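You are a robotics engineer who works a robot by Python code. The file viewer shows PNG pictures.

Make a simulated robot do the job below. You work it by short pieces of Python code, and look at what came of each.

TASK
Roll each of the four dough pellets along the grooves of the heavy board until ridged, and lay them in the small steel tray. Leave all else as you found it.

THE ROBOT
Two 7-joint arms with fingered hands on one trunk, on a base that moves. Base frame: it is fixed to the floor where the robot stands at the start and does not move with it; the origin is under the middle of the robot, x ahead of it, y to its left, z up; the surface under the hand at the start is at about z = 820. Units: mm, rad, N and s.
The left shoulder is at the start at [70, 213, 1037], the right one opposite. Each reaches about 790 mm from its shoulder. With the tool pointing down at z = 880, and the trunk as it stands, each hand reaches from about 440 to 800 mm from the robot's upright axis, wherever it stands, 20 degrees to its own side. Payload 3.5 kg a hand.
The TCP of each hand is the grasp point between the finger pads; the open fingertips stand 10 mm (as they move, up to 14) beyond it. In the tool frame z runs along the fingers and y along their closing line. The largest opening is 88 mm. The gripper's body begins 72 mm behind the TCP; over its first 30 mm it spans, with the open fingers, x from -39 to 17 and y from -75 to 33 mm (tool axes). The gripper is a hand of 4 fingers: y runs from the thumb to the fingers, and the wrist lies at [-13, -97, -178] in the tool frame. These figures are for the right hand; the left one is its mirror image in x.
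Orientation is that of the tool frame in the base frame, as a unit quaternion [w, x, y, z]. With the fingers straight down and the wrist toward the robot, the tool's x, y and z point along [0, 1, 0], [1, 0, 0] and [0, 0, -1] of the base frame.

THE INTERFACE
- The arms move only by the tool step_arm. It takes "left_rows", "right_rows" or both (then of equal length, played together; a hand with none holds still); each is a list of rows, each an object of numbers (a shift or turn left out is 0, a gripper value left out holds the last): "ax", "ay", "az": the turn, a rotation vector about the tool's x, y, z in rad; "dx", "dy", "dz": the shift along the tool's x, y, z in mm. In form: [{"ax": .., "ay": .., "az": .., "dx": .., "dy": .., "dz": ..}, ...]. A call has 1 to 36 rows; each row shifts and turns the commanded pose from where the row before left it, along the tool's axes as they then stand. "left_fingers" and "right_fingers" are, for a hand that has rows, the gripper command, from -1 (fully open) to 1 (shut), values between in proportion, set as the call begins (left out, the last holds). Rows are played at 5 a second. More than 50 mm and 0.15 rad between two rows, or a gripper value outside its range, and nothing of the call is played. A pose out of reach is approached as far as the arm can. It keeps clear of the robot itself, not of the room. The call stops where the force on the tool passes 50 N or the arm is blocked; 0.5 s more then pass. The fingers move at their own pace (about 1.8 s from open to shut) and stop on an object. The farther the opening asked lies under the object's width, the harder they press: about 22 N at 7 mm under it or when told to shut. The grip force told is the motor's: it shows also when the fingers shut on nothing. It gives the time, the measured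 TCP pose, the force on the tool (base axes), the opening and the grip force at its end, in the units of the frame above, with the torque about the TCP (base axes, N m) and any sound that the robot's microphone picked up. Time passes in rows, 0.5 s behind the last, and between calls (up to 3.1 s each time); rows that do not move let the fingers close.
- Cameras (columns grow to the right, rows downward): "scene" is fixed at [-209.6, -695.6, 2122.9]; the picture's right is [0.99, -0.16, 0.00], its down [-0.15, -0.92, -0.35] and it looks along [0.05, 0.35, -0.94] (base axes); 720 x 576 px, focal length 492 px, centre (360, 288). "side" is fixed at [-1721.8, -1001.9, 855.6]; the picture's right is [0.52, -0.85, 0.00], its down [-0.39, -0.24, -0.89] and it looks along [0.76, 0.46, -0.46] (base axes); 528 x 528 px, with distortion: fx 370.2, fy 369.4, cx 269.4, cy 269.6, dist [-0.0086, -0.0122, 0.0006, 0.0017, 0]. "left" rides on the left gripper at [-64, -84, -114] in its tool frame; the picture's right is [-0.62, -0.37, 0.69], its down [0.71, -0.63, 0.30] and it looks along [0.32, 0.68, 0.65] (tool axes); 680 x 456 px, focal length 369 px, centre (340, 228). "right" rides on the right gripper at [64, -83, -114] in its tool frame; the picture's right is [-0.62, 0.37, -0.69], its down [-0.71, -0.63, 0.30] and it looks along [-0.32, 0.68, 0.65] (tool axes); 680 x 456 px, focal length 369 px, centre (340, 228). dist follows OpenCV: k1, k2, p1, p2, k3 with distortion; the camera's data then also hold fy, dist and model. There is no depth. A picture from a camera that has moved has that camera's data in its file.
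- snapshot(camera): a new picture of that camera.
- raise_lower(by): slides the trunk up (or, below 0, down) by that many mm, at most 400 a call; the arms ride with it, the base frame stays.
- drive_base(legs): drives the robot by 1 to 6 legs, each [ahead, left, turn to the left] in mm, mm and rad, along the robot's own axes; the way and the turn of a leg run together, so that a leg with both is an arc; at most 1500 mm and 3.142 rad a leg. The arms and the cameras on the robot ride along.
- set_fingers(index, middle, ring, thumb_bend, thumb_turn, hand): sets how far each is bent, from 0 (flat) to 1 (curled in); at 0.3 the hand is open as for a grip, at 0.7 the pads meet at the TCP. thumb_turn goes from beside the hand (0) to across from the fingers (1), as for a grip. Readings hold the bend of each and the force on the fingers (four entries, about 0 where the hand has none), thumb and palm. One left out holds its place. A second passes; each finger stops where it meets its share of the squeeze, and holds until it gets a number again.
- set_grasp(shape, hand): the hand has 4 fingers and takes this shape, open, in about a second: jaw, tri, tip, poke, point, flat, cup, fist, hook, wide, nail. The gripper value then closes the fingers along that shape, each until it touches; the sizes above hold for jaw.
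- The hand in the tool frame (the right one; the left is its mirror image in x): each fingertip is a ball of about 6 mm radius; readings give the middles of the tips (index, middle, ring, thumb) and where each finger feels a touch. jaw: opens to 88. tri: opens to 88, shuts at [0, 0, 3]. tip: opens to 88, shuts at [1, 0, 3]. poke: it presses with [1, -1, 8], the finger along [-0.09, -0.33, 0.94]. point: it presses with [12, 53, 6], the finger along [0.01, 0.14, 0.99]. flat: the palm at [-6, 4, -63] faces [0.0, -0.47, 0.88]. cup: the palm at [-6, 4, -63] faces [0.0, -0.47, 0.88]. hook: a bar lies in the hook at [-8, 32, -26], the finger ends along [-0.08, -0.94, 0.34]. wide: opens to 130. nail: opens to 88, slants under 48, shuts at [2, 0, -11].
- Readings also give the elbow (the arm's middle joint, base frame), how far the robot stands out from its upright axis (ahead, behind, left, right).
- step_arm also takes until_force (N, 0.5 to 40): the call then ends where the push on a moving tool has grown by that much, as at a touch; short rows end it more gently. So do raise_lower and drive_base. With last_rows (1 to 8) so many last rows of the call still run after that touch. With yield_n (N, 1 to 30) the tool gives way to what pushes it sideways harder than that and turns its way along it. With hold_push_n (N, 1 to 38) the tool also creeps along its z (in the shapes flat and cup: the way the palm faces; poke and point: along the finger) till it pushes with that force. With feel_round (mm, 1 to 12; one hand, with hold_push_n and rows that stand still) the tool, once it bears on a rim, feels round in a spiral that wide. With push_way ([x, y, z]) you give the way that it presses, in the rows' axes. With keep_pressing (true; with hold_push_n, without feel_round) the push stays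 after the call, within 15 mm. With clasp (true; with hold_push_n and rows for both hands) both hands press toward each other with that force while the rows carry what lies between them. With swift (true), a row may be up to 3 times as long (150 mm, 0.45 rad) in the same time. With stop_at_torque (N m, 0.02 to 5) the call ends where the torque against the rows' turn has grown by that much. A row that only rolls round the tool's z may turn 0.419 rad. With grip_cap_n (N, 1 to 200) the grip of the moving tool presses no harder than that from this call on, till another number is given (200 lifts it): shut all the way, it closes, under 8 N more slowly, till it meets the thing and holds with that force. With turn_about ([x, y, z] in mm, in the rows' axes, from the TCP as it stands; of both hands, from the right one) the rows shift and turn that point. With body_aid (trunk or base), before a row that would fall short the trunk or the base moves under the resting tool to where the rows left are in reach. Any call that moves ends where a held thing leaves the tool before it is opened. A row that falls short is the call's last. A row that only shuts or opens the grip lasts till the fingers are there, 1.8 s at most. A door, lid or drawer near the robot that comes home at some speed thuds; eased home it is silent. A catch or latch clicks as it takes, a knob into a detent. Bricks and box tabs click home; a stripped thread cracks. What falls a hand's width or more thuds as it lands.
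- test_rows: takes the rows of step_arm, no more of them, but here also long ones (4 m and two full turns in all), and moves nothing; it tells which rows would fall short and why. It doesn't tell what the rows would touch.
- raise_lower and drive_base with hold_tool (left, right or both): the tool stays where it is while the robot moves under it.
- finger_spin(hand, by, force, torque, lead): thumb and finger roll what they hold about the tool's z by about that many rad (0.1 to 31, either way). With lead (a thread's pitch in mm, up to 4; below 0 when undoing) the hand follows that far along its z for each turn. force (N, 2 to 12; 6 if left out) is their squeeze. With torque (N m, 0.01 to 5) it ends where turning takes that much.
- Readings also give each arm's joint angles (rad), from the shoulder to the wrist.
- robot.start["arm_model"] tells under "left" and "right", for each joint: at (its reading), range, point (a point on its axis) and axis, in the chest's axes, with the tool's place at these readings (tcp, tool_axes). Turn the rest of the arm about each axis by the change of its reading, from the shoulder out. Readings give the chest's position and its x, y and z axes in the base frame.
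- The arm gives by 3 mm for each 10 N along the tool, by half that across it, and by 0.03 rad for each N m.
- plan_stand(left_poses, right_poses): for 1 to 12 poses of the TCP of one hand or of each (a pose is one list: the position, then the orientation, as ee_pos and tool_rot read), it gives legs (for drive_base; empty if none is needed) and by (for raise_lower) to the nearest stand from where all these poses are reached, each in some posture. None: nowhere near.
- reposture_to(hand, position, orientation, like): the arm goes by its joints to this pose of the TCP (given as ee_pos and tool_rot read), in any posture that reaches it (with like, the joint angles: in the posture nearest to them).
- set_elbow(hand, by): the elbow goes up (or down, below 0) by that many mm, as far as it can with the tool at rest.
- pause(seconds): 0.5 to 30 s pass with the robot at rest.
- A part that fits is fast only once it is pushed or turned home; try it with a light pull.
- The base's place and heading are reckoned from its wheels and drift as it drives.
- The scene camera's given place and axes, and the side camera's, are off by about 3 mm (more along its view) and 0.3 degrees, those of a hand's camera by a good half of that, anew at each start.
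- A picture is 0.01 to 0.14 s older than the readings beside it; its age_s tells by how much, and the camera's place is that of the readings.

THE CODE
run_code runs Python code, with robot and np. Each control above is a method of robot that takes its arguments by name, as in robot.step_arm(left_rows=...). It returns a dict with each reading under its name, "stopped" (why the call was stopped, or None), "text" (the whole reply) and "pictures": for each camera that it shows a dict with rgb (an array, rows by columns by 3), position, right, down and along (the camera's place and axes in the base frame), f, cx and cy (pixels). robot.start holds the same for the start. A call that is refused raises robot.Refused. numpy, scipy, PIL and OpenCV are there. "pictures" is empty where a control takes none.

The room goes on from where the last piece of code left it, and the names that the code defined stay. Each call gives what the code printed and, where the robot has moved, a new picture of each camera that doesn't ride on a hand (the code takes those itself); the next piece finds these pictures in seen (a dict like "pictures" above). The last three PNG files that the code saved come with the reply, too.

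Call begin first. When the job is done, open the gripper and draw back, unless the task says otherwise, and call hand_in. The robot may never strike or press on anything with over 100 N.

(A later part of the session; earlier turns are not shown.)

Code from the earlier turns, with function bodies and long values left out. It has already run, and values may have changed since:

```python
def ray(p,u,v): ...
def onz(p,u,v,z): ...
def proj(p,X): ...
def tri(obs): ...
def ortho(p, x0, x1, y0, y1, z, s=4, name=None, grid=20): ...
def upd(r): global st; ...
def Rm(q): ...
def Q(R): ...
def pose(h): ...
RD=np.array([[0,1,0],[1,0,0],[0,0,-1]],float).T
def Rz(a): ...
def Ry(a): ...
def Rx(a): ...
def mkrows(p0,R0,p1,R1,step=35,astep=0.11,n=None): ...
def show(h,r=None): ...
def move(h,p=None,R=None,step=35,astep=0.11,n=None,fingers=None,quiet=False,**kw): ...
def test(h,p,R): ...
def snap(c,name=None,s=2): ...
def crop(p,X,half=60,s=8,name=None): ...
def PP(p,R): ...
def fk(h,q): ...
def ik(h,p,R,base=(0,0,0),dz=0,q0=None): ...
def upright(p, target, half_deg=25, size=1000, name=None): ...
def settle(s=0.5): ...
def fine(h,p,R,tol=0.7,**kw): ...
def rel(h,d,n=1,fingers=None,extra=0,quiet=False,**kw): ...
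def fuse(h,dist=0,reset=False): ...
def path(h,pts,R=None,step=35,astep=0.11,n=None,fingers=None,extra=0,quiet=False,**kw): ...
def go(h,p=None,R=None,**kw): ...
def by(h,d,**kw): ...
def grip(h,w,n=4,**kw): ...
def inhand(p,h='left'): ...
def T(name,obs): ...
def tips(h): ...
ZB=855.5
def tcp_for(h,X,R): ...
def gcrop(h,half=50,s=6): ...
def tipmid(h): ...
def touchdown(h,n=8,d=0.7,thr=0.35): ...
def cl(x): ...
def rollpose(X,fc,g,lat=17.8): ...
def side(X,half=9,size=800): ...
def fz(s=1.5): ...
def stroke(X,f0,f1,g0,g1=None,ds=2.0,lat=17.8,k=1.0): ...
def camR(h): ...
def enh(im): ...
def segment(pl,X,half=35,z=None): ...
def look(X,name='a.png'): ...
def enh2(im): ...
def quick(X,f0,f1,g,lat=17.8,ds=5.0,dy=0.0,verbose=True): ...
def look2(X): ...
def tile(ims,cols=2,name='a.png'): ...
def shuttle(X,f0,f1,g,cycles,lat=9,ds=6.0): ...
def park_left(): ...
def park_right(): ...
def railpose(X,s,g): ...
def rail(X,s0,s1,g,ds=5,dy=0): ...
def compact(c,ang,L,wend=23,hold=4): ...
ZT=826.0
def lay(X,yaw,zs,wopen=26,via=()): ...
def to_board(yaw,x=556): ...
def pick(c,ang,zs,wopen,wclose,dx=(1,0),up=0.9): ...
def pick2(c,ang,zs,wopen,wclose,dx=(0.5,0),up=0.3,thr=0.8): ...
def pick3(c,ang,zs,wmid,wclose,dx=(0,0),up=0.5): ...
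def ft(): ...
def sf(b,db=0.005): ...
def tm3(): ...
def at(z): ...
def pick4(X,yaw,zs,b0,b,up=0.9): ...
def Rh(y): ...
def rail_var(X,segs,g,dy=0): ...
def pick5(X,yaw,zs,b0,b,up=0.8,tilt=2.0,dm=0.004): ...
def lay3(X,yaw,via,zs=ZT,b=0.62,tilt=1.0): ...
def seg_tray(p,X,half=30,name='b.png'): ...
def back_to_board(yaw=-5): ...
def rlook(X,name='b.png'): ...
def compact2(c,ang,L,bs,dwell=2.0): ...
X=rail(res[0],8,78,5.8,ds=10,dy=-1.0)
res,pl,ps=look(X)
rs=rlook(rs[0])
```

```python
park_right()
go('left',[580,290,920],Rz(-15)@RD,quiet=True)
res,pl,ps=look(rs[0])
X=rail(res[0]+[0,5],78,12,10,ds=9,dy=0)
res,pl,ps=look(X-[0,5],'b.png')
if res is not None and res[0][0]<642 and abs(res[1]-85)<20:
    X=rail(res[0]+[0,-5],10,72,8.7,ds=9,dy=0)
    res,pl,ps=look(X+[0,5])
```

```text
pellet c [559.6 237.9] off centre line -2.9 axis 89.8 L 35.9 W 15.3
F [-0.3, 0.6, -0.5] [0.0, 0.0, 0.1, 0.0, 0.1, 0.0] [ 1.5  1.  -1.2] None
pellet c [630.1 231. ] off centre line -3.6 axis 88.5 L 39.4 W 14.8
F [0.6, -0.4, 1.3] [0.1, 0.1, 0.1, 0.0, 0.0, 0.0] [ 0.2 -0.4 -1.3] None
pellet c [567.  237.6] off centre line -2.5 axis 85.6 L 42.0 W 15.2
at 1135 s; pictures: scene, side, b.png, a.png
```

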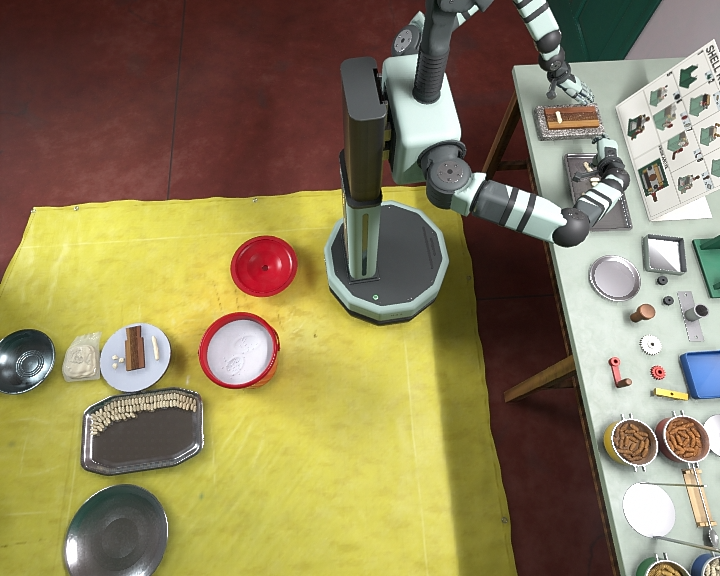

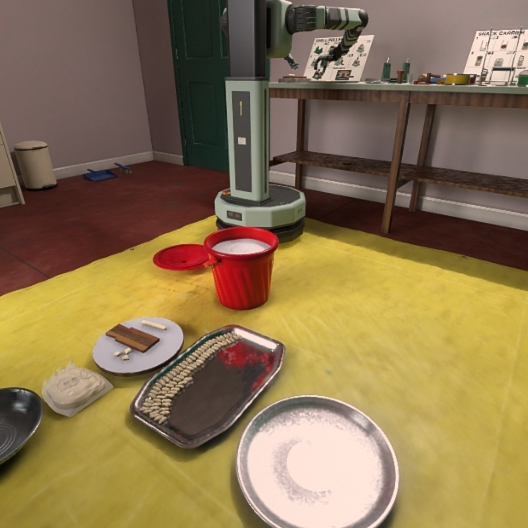

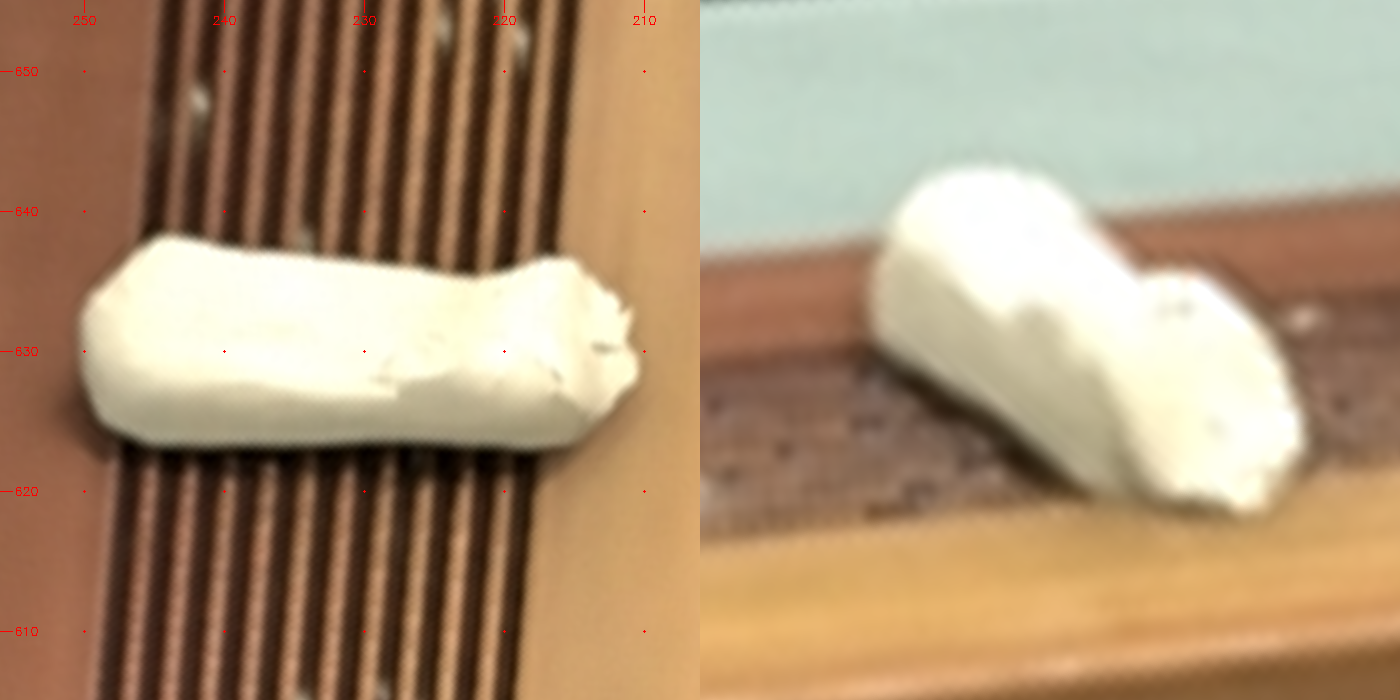

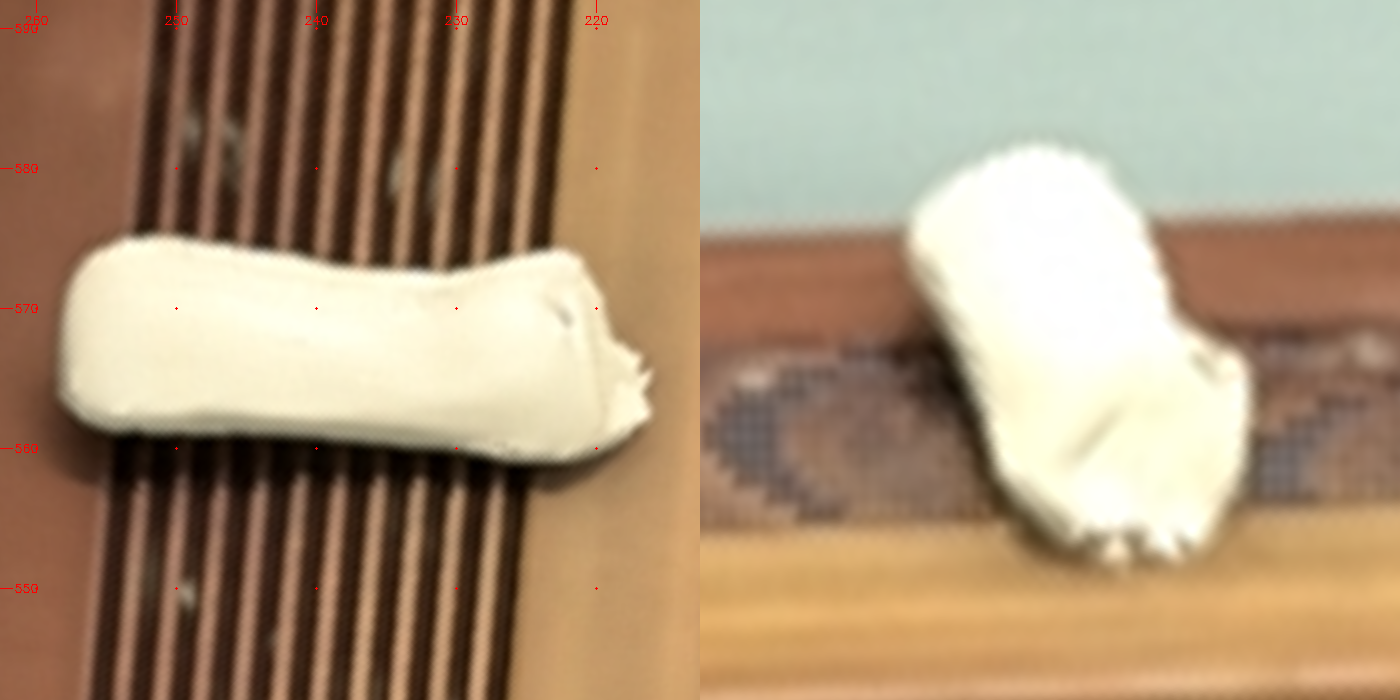

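```python
park_left()
go('right',[600,120,920],Rz(60)@RD,quiet=True)
go('right',[570,170,920],Rz(10)@RD,quiet=True)
sf(0.595)
rs=rlook(res[0])
r=pick5(rs[0]+[-0.3,0.3],rs[1]-90,ZB+0.7,0.65,0.674)
```

```text
right t 1141.5 pos [570.0, 170.3, 917.4] F [1.8, -0.2, -0.6] w 25.7 g 0.0 ff [0.0, 0.1, 0.0, 0.0, 0.1, 0.1] stop None
pellet c [569.5 233.8] off centre line -6.1 axis 88.1 L 41.2 W 15.3
touch [862.77 863.24 914.55 865.14] [1.0, 0.0, 0.1, 0.1, 0.0, 0.1] 3
right t 1150.2 pos [568.9, 233.7, 868.7] F [-1.1, -0.6, 0.9] w 10.8 g 0.0 ff [0.0, 0.0, 0.1, 0.0, 0.1, 0.0] stop None
right t 1151.1 pos [568.9, 233.7, 868.8] F [0.4, 0.4, 0.6] w 5.9 g 0.0 ff [0.0, 0.0, 0.0, 0.0, 0.0, 0.0] stop None
fingers [0.68, 0.66, 0.95, 0.65, 1.0] [[5.0, 8.9, 3.3], [-9.1, 9.7, 4.1], [-21.2, -5.4, -46.8], [0.6, -11.7, 1.8]] [('right_gripper_width', 5.9)]
[864.84 863.98 915.37 867.1 ]
right t 1152.4 pos [567.9, 234.7, 878.2] F [1.0, 0.0, 0.1] w 7.2 g 0.0 ff [0.0, 0.1, 0.1, 0.1, 0.1, 0.1] stop None
   est [569.3 234.4 878.4]
at 1152 s; pictures: scene, side, b.png, c.png
```

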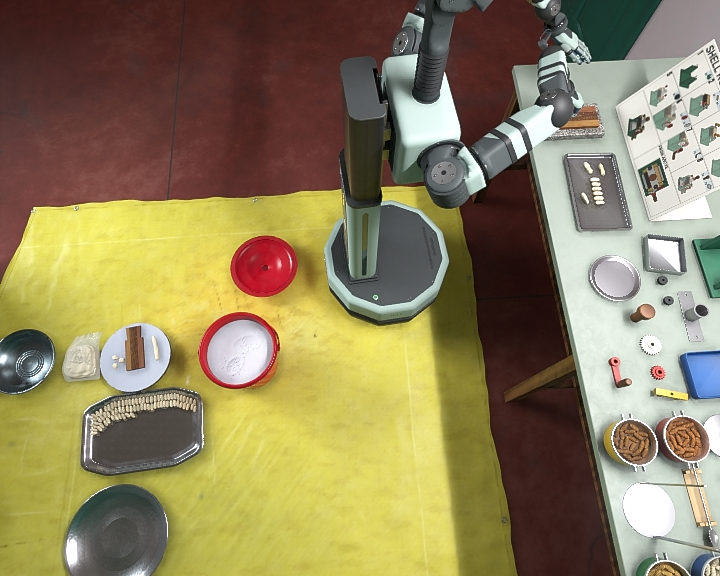

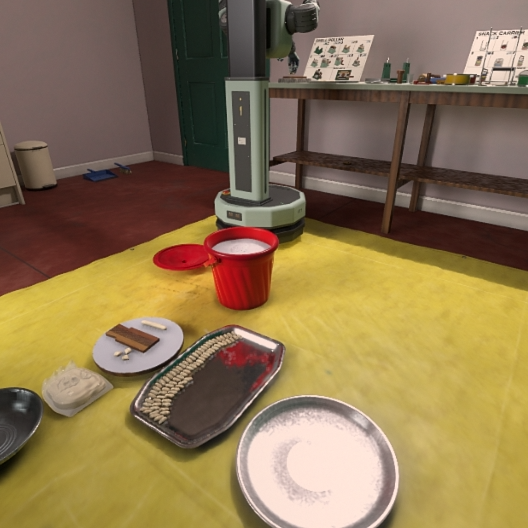

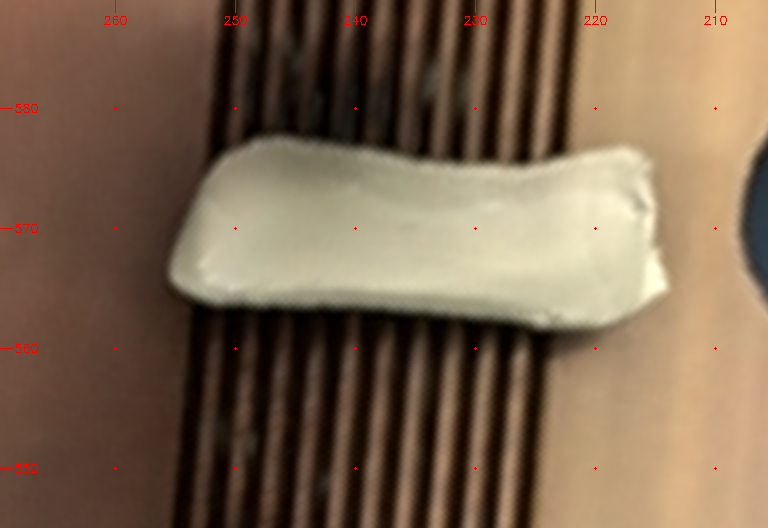

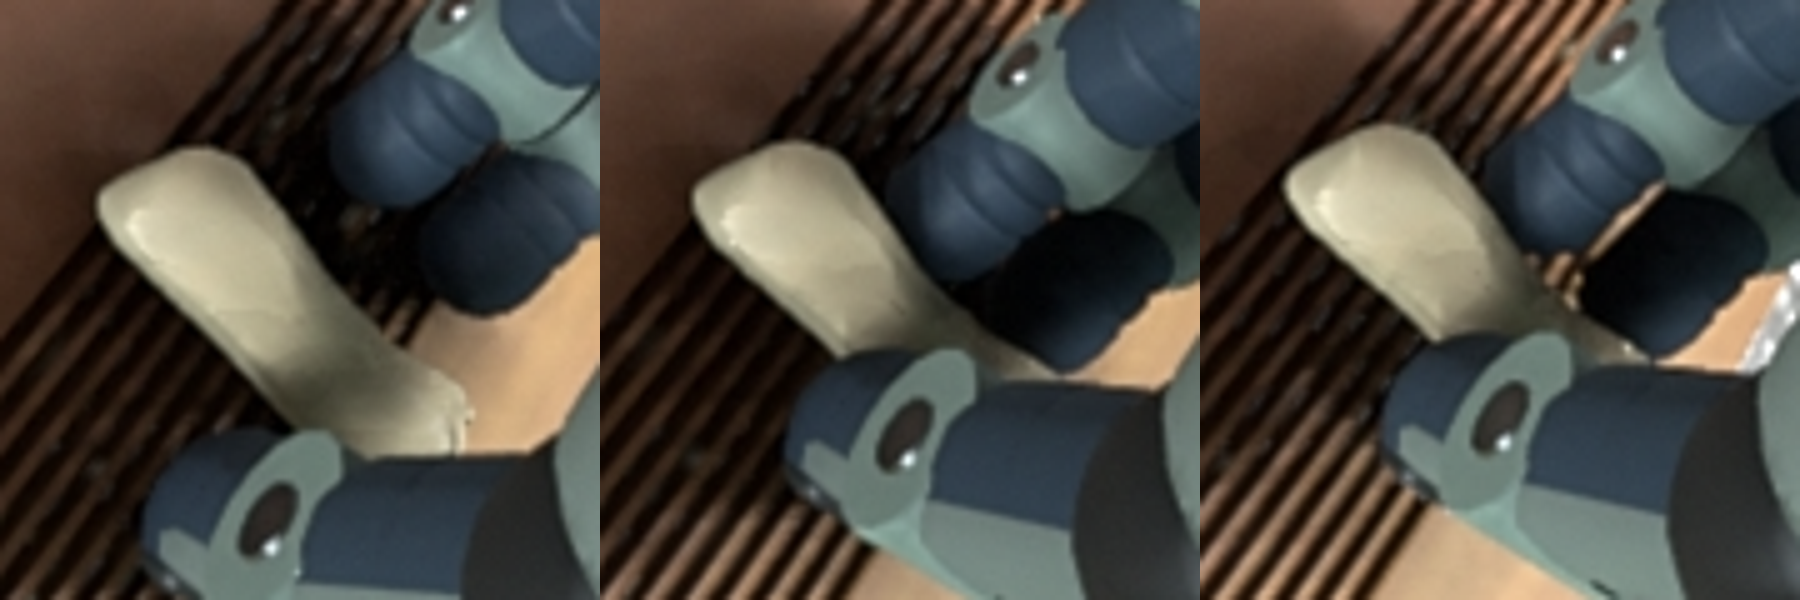

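```python
upd(robot.set_fingers(thumb_bend=0.676,hand='right'));show('right')
lay3([585,28],-6,[([572,195,880],Rz(-3)@Ry(2)@RD,15),([584,85,868],Rz(-5)@Ry(2)@RD,18)])
go('right',[598,-62,872],Rz(-6)@RD,extra=2,quiet=True)
p=snap('right');seg_tray(p,[582,-42])
ortho(p,540,700,-100,100,ZT+6,s=4,name='a.png')
```

```text
right t 1153.3 pos [568.0, 234.7, 878.2] F [-0.1, -0.7, 0.6] w 5.2 g 0.0 ff [0.0, 0.0, 0.0, 0.0, 0.0, 0.0] stop None
right t 1159.0 pos [586.9, 29.1, 837.9] F [-0.6, -0.5, 0.0] w 5.1 g 0.0 ff [0.0, 0.0, 0.0, 0.1, 0.0, 0.0] stop None
   est [586.4  29.  838.4]
right t 1160.1 pos [586.7, 29.2, 838.0] F [-0.2, -0.3, 0.7] w 15.7 g 0.1 ff [0.1, 0.1, 0.1, 0.1, 0.0, 0.0] stop None
at 1163 s; pictures: scene, side, c.png, b.png, a.png
```

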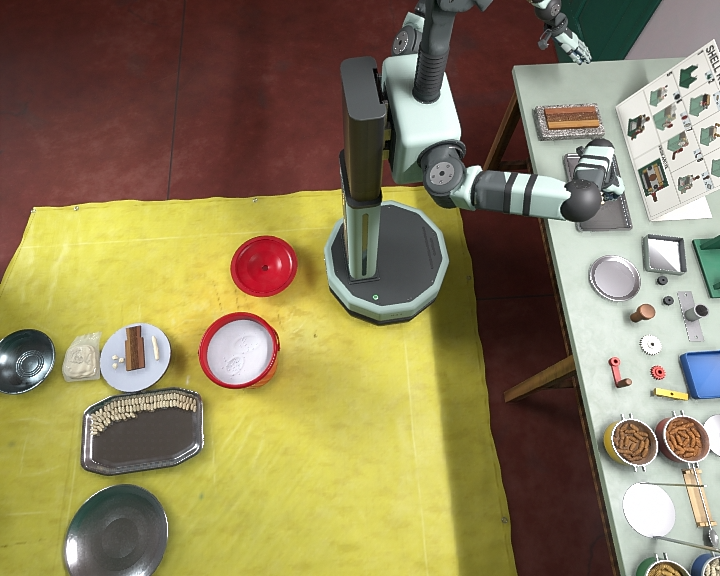

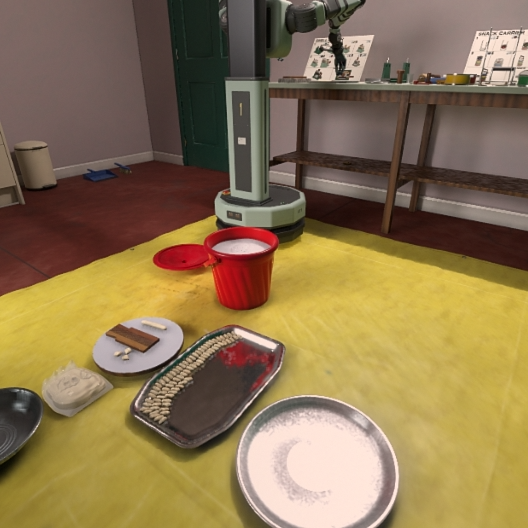

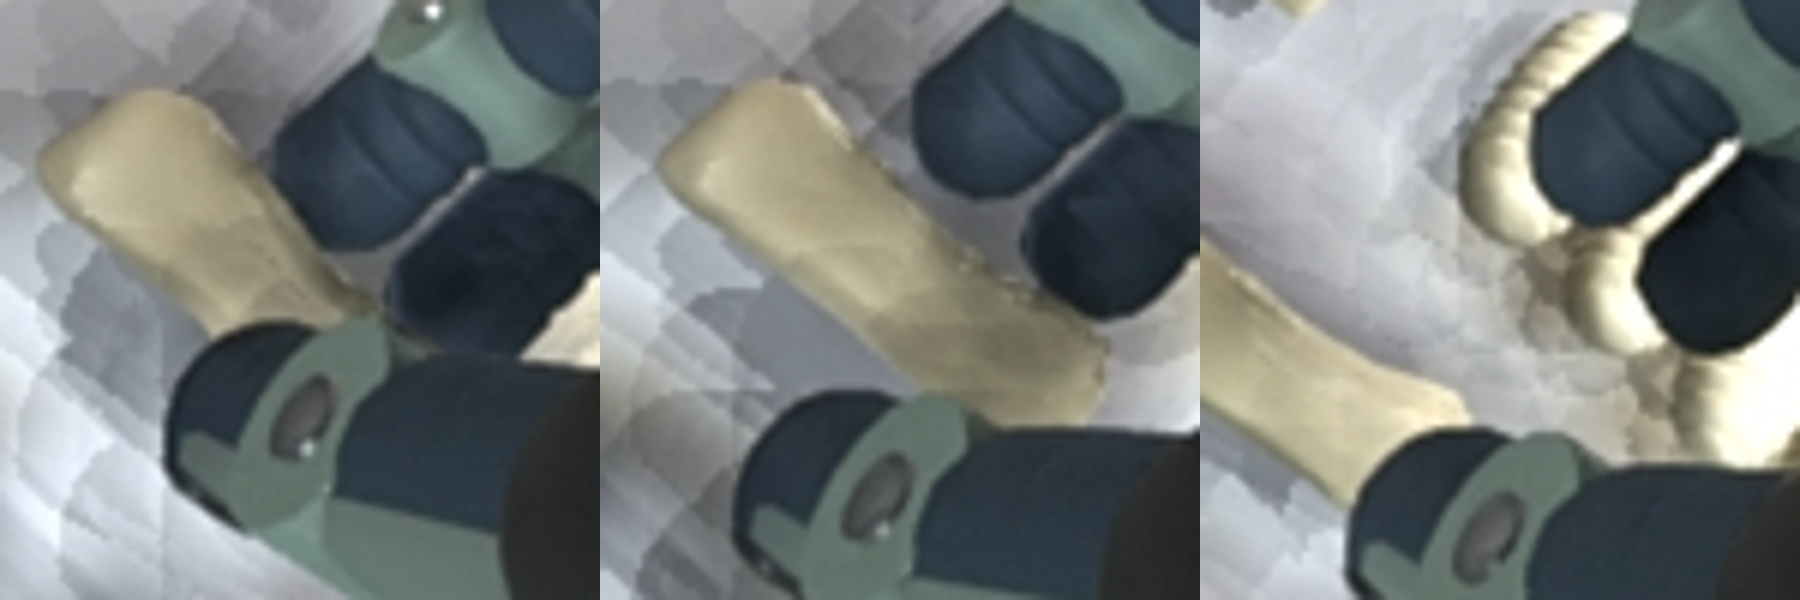

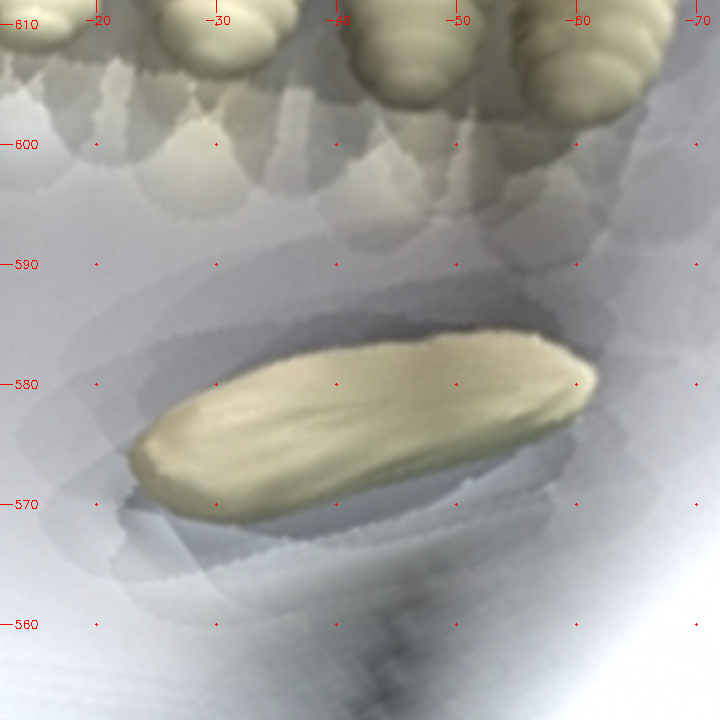

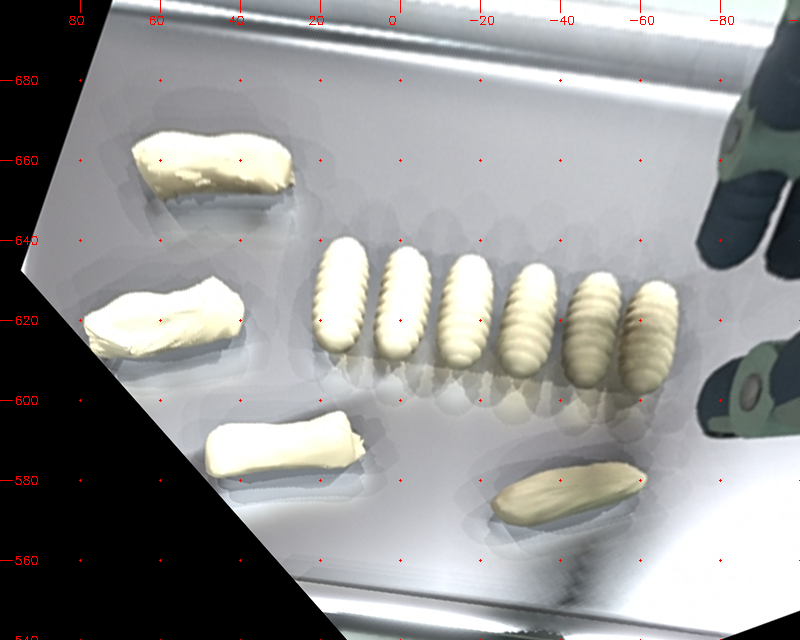

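```python
r=pick5([576.2,-41.0],11,ZT-0.5,0.65,0.677)
```

```text
touch [831.   830.49 881.74 832.07] [0.1, 0.0, 0.1, 0.0, 0.1, 0.0] 6
right t 1170.7 pos [576.7, -40.2, 835.2] F [0.2, 0.2, -0.5] w 10.4 g 0.0 ff [0.0, 0.1, 0.0, 0.0, 0.1, 0.0] stop None
right t 1171.6 pos [576.7, -40.2, 835.2] F [-0.3, 0.0, 0.5] w 6.1 g 0.1 ff [0.0, 0.1, 0.1, 0.0, 0.1, 0.1] stop None
fingers [0.66, 0.67, 0.95, 0.66, 1.0] [[4.6, 10.3, 2.4], [-9.0, 9.2, 3.5], [-21.2, -5.4, -46.8], [0.7, -10.9, 2.7]] [('right_gripper_width', 6.1)]
[832.61 831.62 882.49 833.12]
right t 1173.0 pos [577.1, -40.9, 846.9] F [-0.7, 0.2, 0.4] w 5.6 g 0.1 ff [0.1, 0.0, 0.0, 0.1, 0.0, 0.0] stop None
   est [576.6 -40.1 845.6]
at 1173 s; pictures: scene, side, c.png
```

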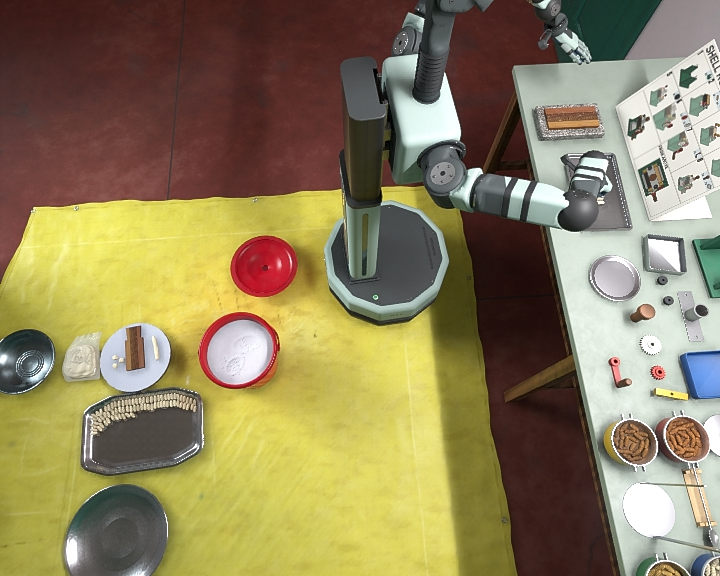

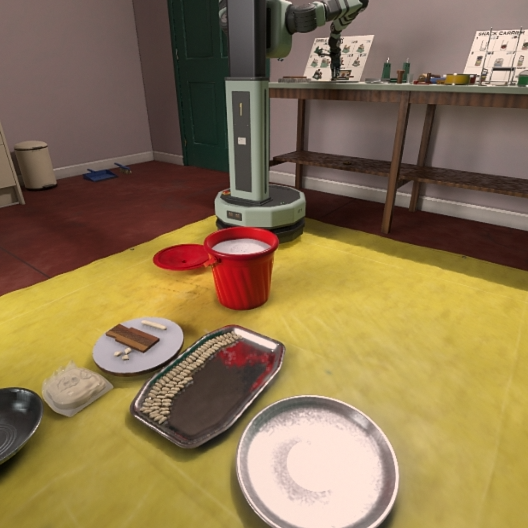

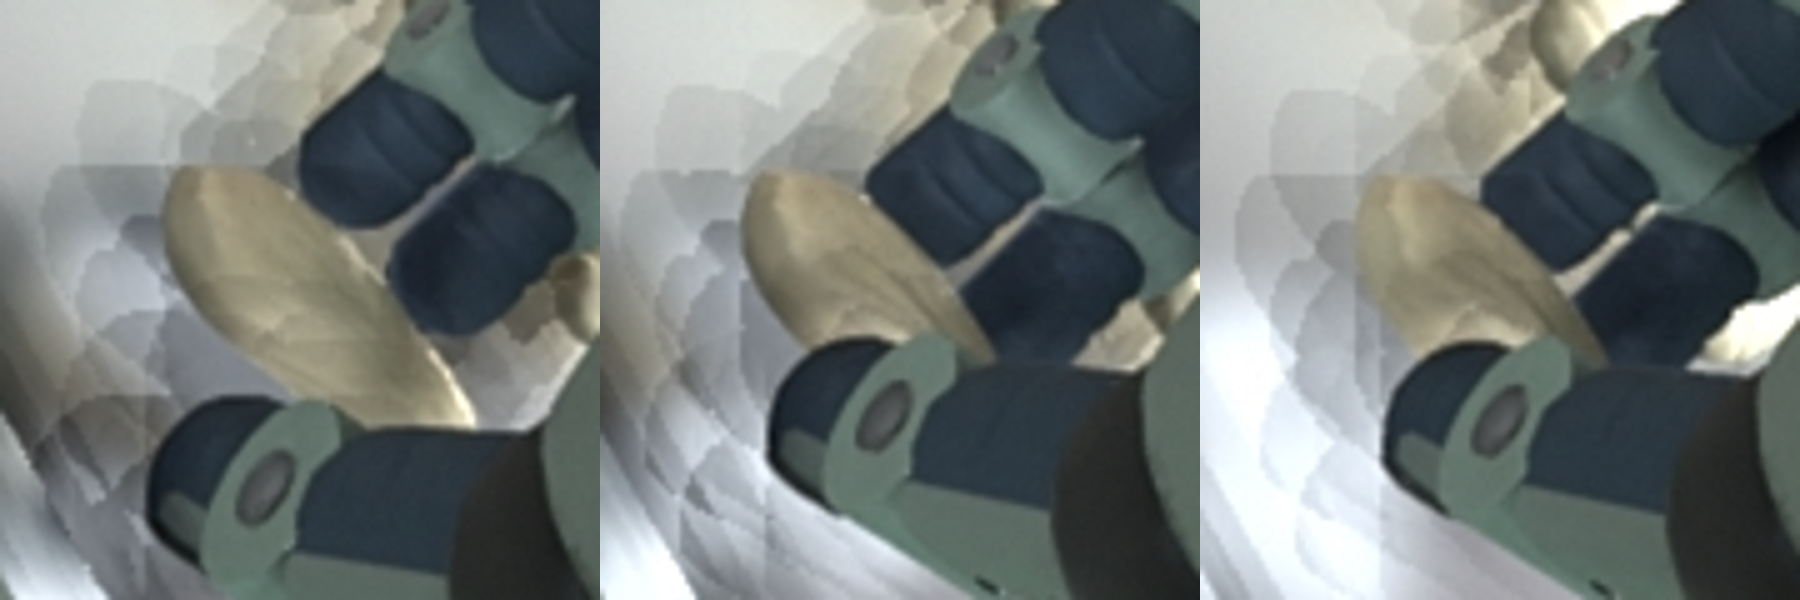

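```python
back_to_board()
rs=rlook([557,241])
if rs is not None and 34<rs[2]<48 and abs(rs[1]-88)<15:
    compact2(rs[0]+[-0.3,0],rs[1],rs[2],[0.54,0.57,0.595,0.612],dwell=2.2)
    rs=rlook(rs[0])
```

```text
right t 1181.0 pos [559.4, 243.2, 868.8] F [-0.2, -0.9, -0.3] w 5.6 g 0.2 ff [0.0, 0.1, 0.1, 0.0, 0.0, 0.0] stop None
   est [558.5 242.3 868.9]
right t 1182.3 pos [559.4, 243.4, 868.8] F [-0.5, 0.9, 0.4] w 19.0 g 0.1 ff [0.0, 0.0, 0.1, 0.0, 0.1, 0.0] stop None
pellet c [559.3 240. ] off centre line -0.7 axis 80.8 L 40.9 W 16.2
right t 1189.3 pos [564.5, 224.5, 905.2] F [-0.6, 0.0, 0.5] w 45.2 g 0.0 ff [0.1, 0.1, 0.1, 0.0, 0.0, 0.0] stop None
touch [864.02 863.4  913.57 863.55] [0.0, 0.6, 0.0, 0.0, 0.0, 0.0] 3
right t 1196.7 pos [557.8, 239.4, 867.9] F [0.6, -0.3, 0.0] w 35.6 g 0.0 ff [0.0, 0.0, 0.0, 0.1, 0.0, 0.1] stop None
right t 1199.7 pos [557.8, 239.4, 867.9] F [0.7, -0.2, 0.2] w 29.4 g 0.1 ff [0.0, 0.1, 0.0, 0.0, 0.0, 0.0] stop None
right t 1202.8 pos [557.8, 239.4, 867.9] F [-0.6, 0.4, 0.4] w 23.2 g 0.0 ff [0.1, 0.0, 0.0, 0.0, 0.0, 0.1] stop None
right t 1205.9 pos [557.8, 239.4, 867.9] F [-0.6, -0.2, -0.5] w 20.0 g 0.0 ff [0.0, 0.0, 0.1, 0.0, 0.0, 0.0] stop None
right t 1209.4 pos [557.8, 239.4, 867.9] F [-0.3, 0.3, -0.5] w 39.3 g 0.0 ff [0.0, 0.1, 0.0, 0.0, 0.0, 0.0] stop None
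pellet c [560.3 240.5] off centre line -0.2 axis 80.5 L 32.2 W 18.1
at 1215 s; pictures: scene, side, c.png, b.png
```

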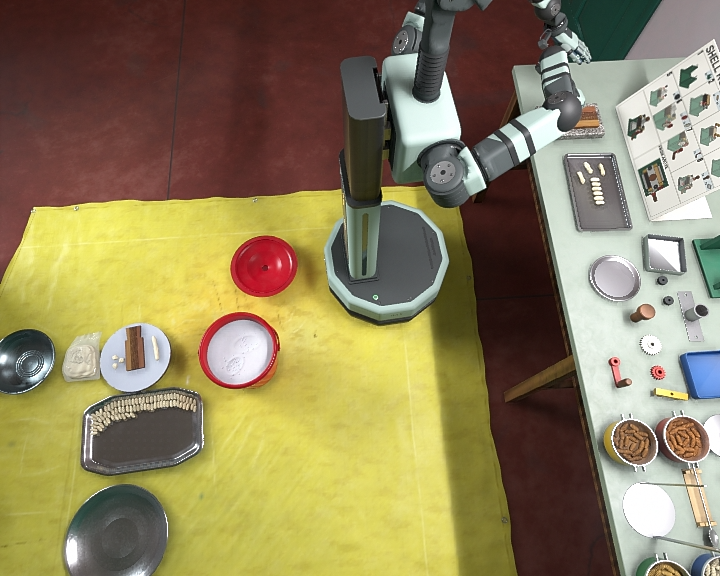

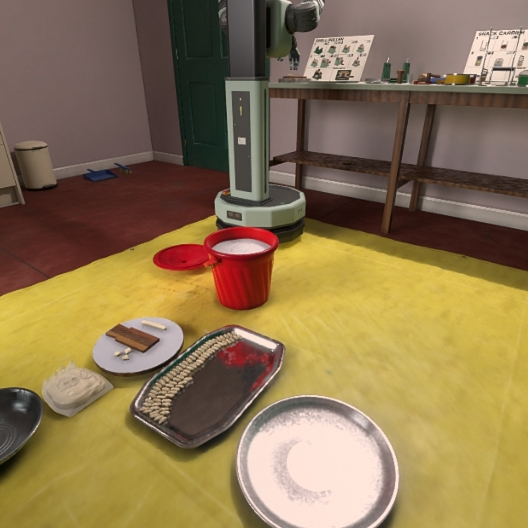

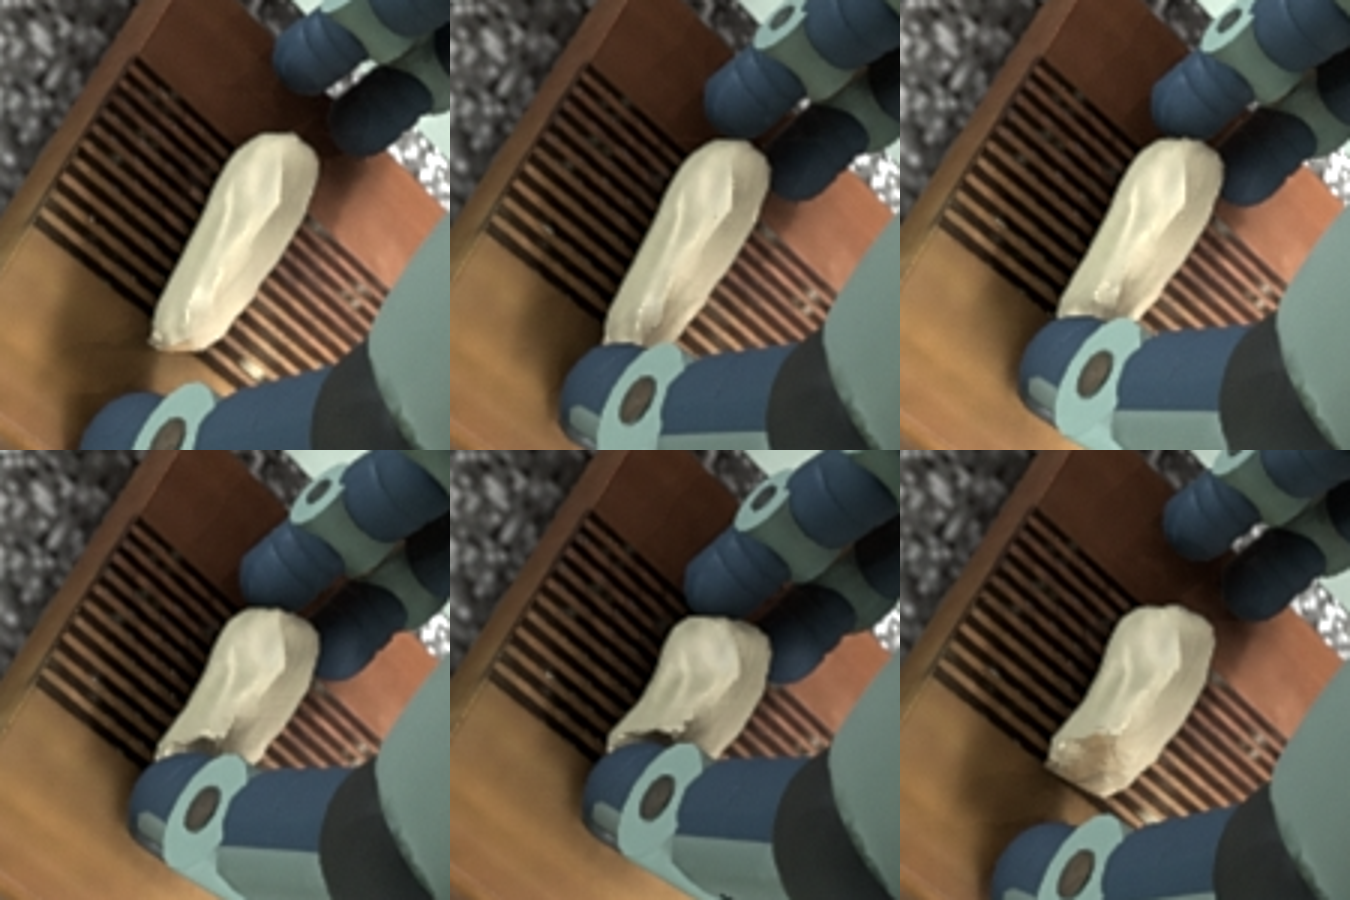

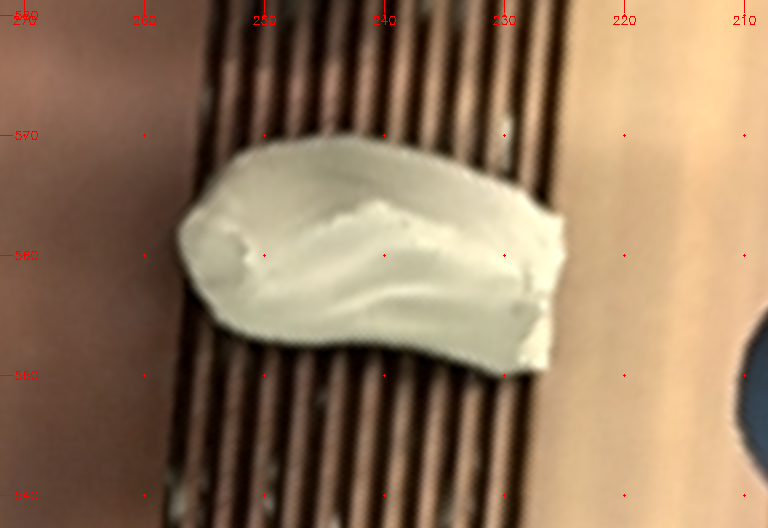

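```python
park_right()
go('left',[580,290,920],Rz(-15)@RD,quiet=True)
res,pl,ps=look(rs[0])
X=rail(res[0],80,9,7.2,ds=10,dy=0)
res,pl,ps=look(X,'b.png')
if res is not None and res[0][0]<642 and abs(res[1]-85)<20:
    X=rail(res[0],8,76,5.8,ds=10,dy=float(np.clip(cl(res[0][0])-res[0][1],-1.5,1.5)))
    res,pl,ps=look(X)
```

```text
pellet c [558.3 239.8] off centre line -1.1 axis 74.3 L 34.0 W 17.9
F [-0.1, -0.2, 0.7] [0.0, 0.0, 0.0, 0.1, 0.1, 0.0] [-0.5  0.6  0.2] None
pellet c [634.2 233.2] off centre line -1.1 axis 77.8 L 38.9 W 15.4
F [0.0, 0.3, 2.2] [0.0, 0.0, 0.0, 0.0, 0.0, 0.0] [0.4 0.5 1.7] None
pellet c [562.5 240.1] off centre line -0.4 axis 86.7 L 44.6 W 13.9
at 1237 s; pictures: scene, side, b.png, a.png
```

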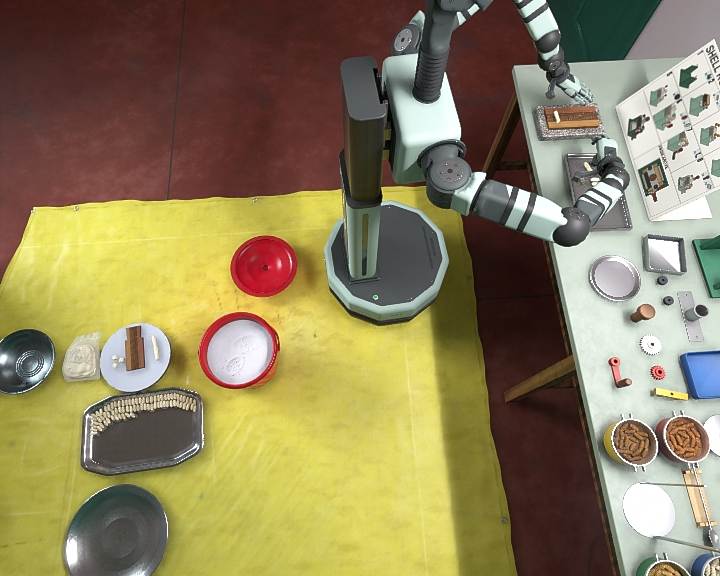

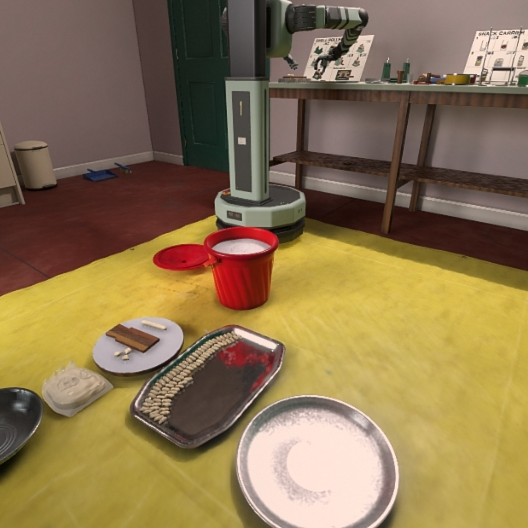

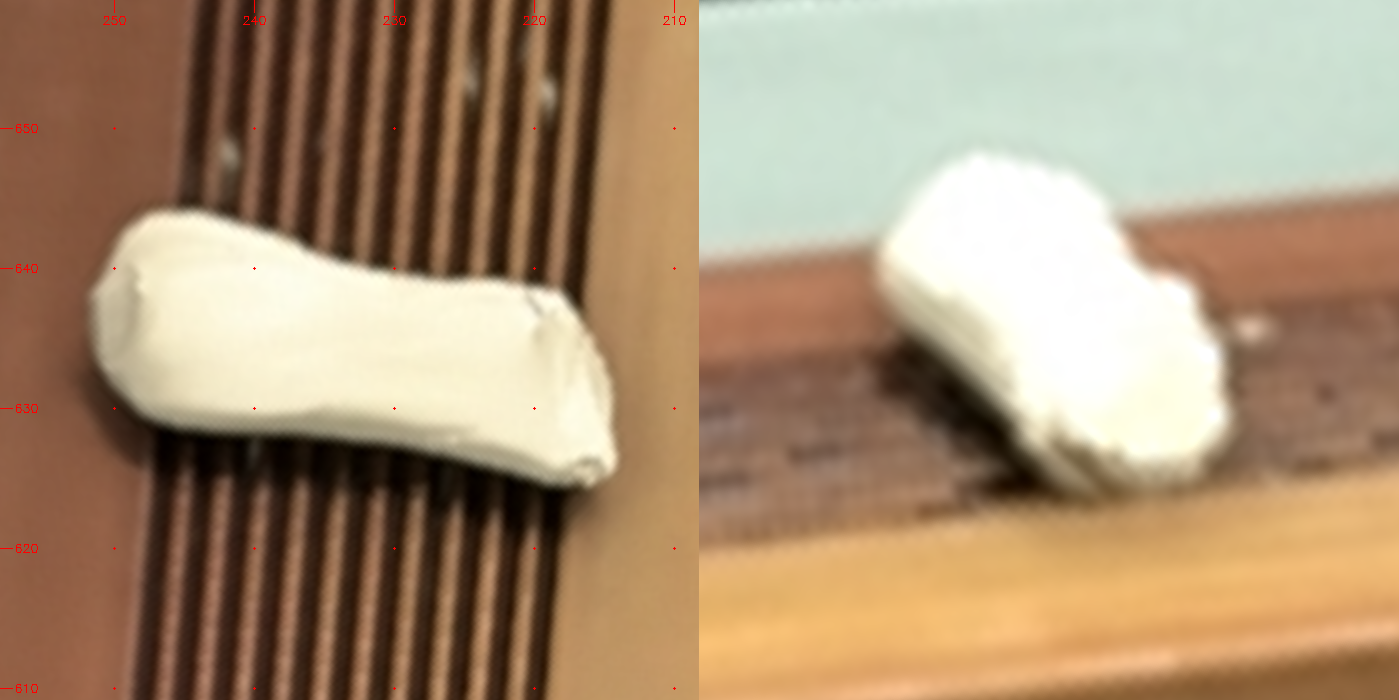

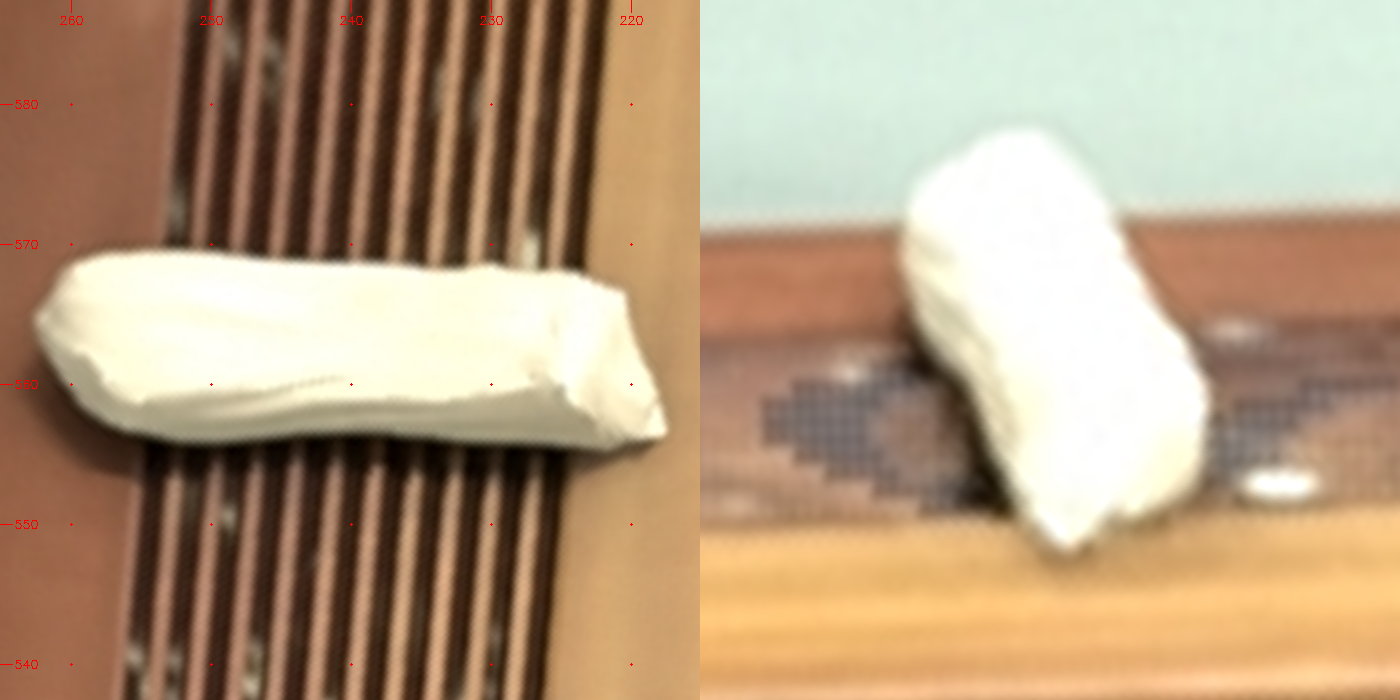

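```python
def to_right():
    park_left()
    go('right',[600,120,920],Rz(60)@RD,quiet=True)
    go('right',[570,170,920],Rz(10)@RD,quiet=True)
def to_left():
    park_right()
    go('left',[580,290,920],Rz(-15)@RD,quiet=True)
to_right()
rs=rlook(res[0])
compact2(rs[0]+[-0.3,0],rs[1],rs[2],[0.53,0.56,0.585,0.603],dwell=2.5)
to_left()
res,pl,ps=look(rs[0],'b.png')
```

```text
pellet c [562.5 238.6] off centre line -1.9 axis 88.4 L 43.9 W 13.8
right t 1248.5 pos [566.0, 222.9, 905.8] F [-0.3, 0.2, 0.2] w 53.2 g 0.1 ff [0.0, 0.0, 0.0, 0.0, 0.0, 0.1] stop None
touch [864.6  863.5  914.1  865.51] [0.0, 0.4, 0.0, 0.0, 0.0, 0.1] 1
right t 1254.3 pos [560.8, 239.6, 868.4] F [0.7, 0.0, 0.6] w 36.6 g 0.0 ff [0.1, 0.0, 0.0, 0.0, 0.0, 0.1] stop None
right t 1257.7 pos [560.8, 239.7, 868.4] F [-0.3, 0.5, -0.2] w 30.6 g 0.0 ff [0.0, 0.0, 0.0, 0.0, 0.0, 0.0] stop None
right t 1261.1 pos [560.8, 239.6, 868.4] F [-0.3, -1.1, -0.5] w 25.9 g 0.0 ff [0.0, 0.0, 0.0, 0.0, 0.1, 0.1] stop None
right t 1264.5 pos [560.8, 239.7, 868.4] F [0.7, -0.3, 0.9] w 22.3 g 0.0 ff [0.0, 0.0, 0.0, 0.1, 0.0, 0.0] stop None
right t 1268.3 pos [560.8, 239.6, 868.4] F [0.1, -0.2, -0.2] w 42.7 g 0.0 ff [0.0, 0.1, 0.0, 0.0, 0.0, 0.0] stop None
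pellet c [560.1 238.3] off centre line -2.5 axis 84.3 L 38.5 W 15.2
at 1276 s; pictures: scene, side, c.png, b.png
```

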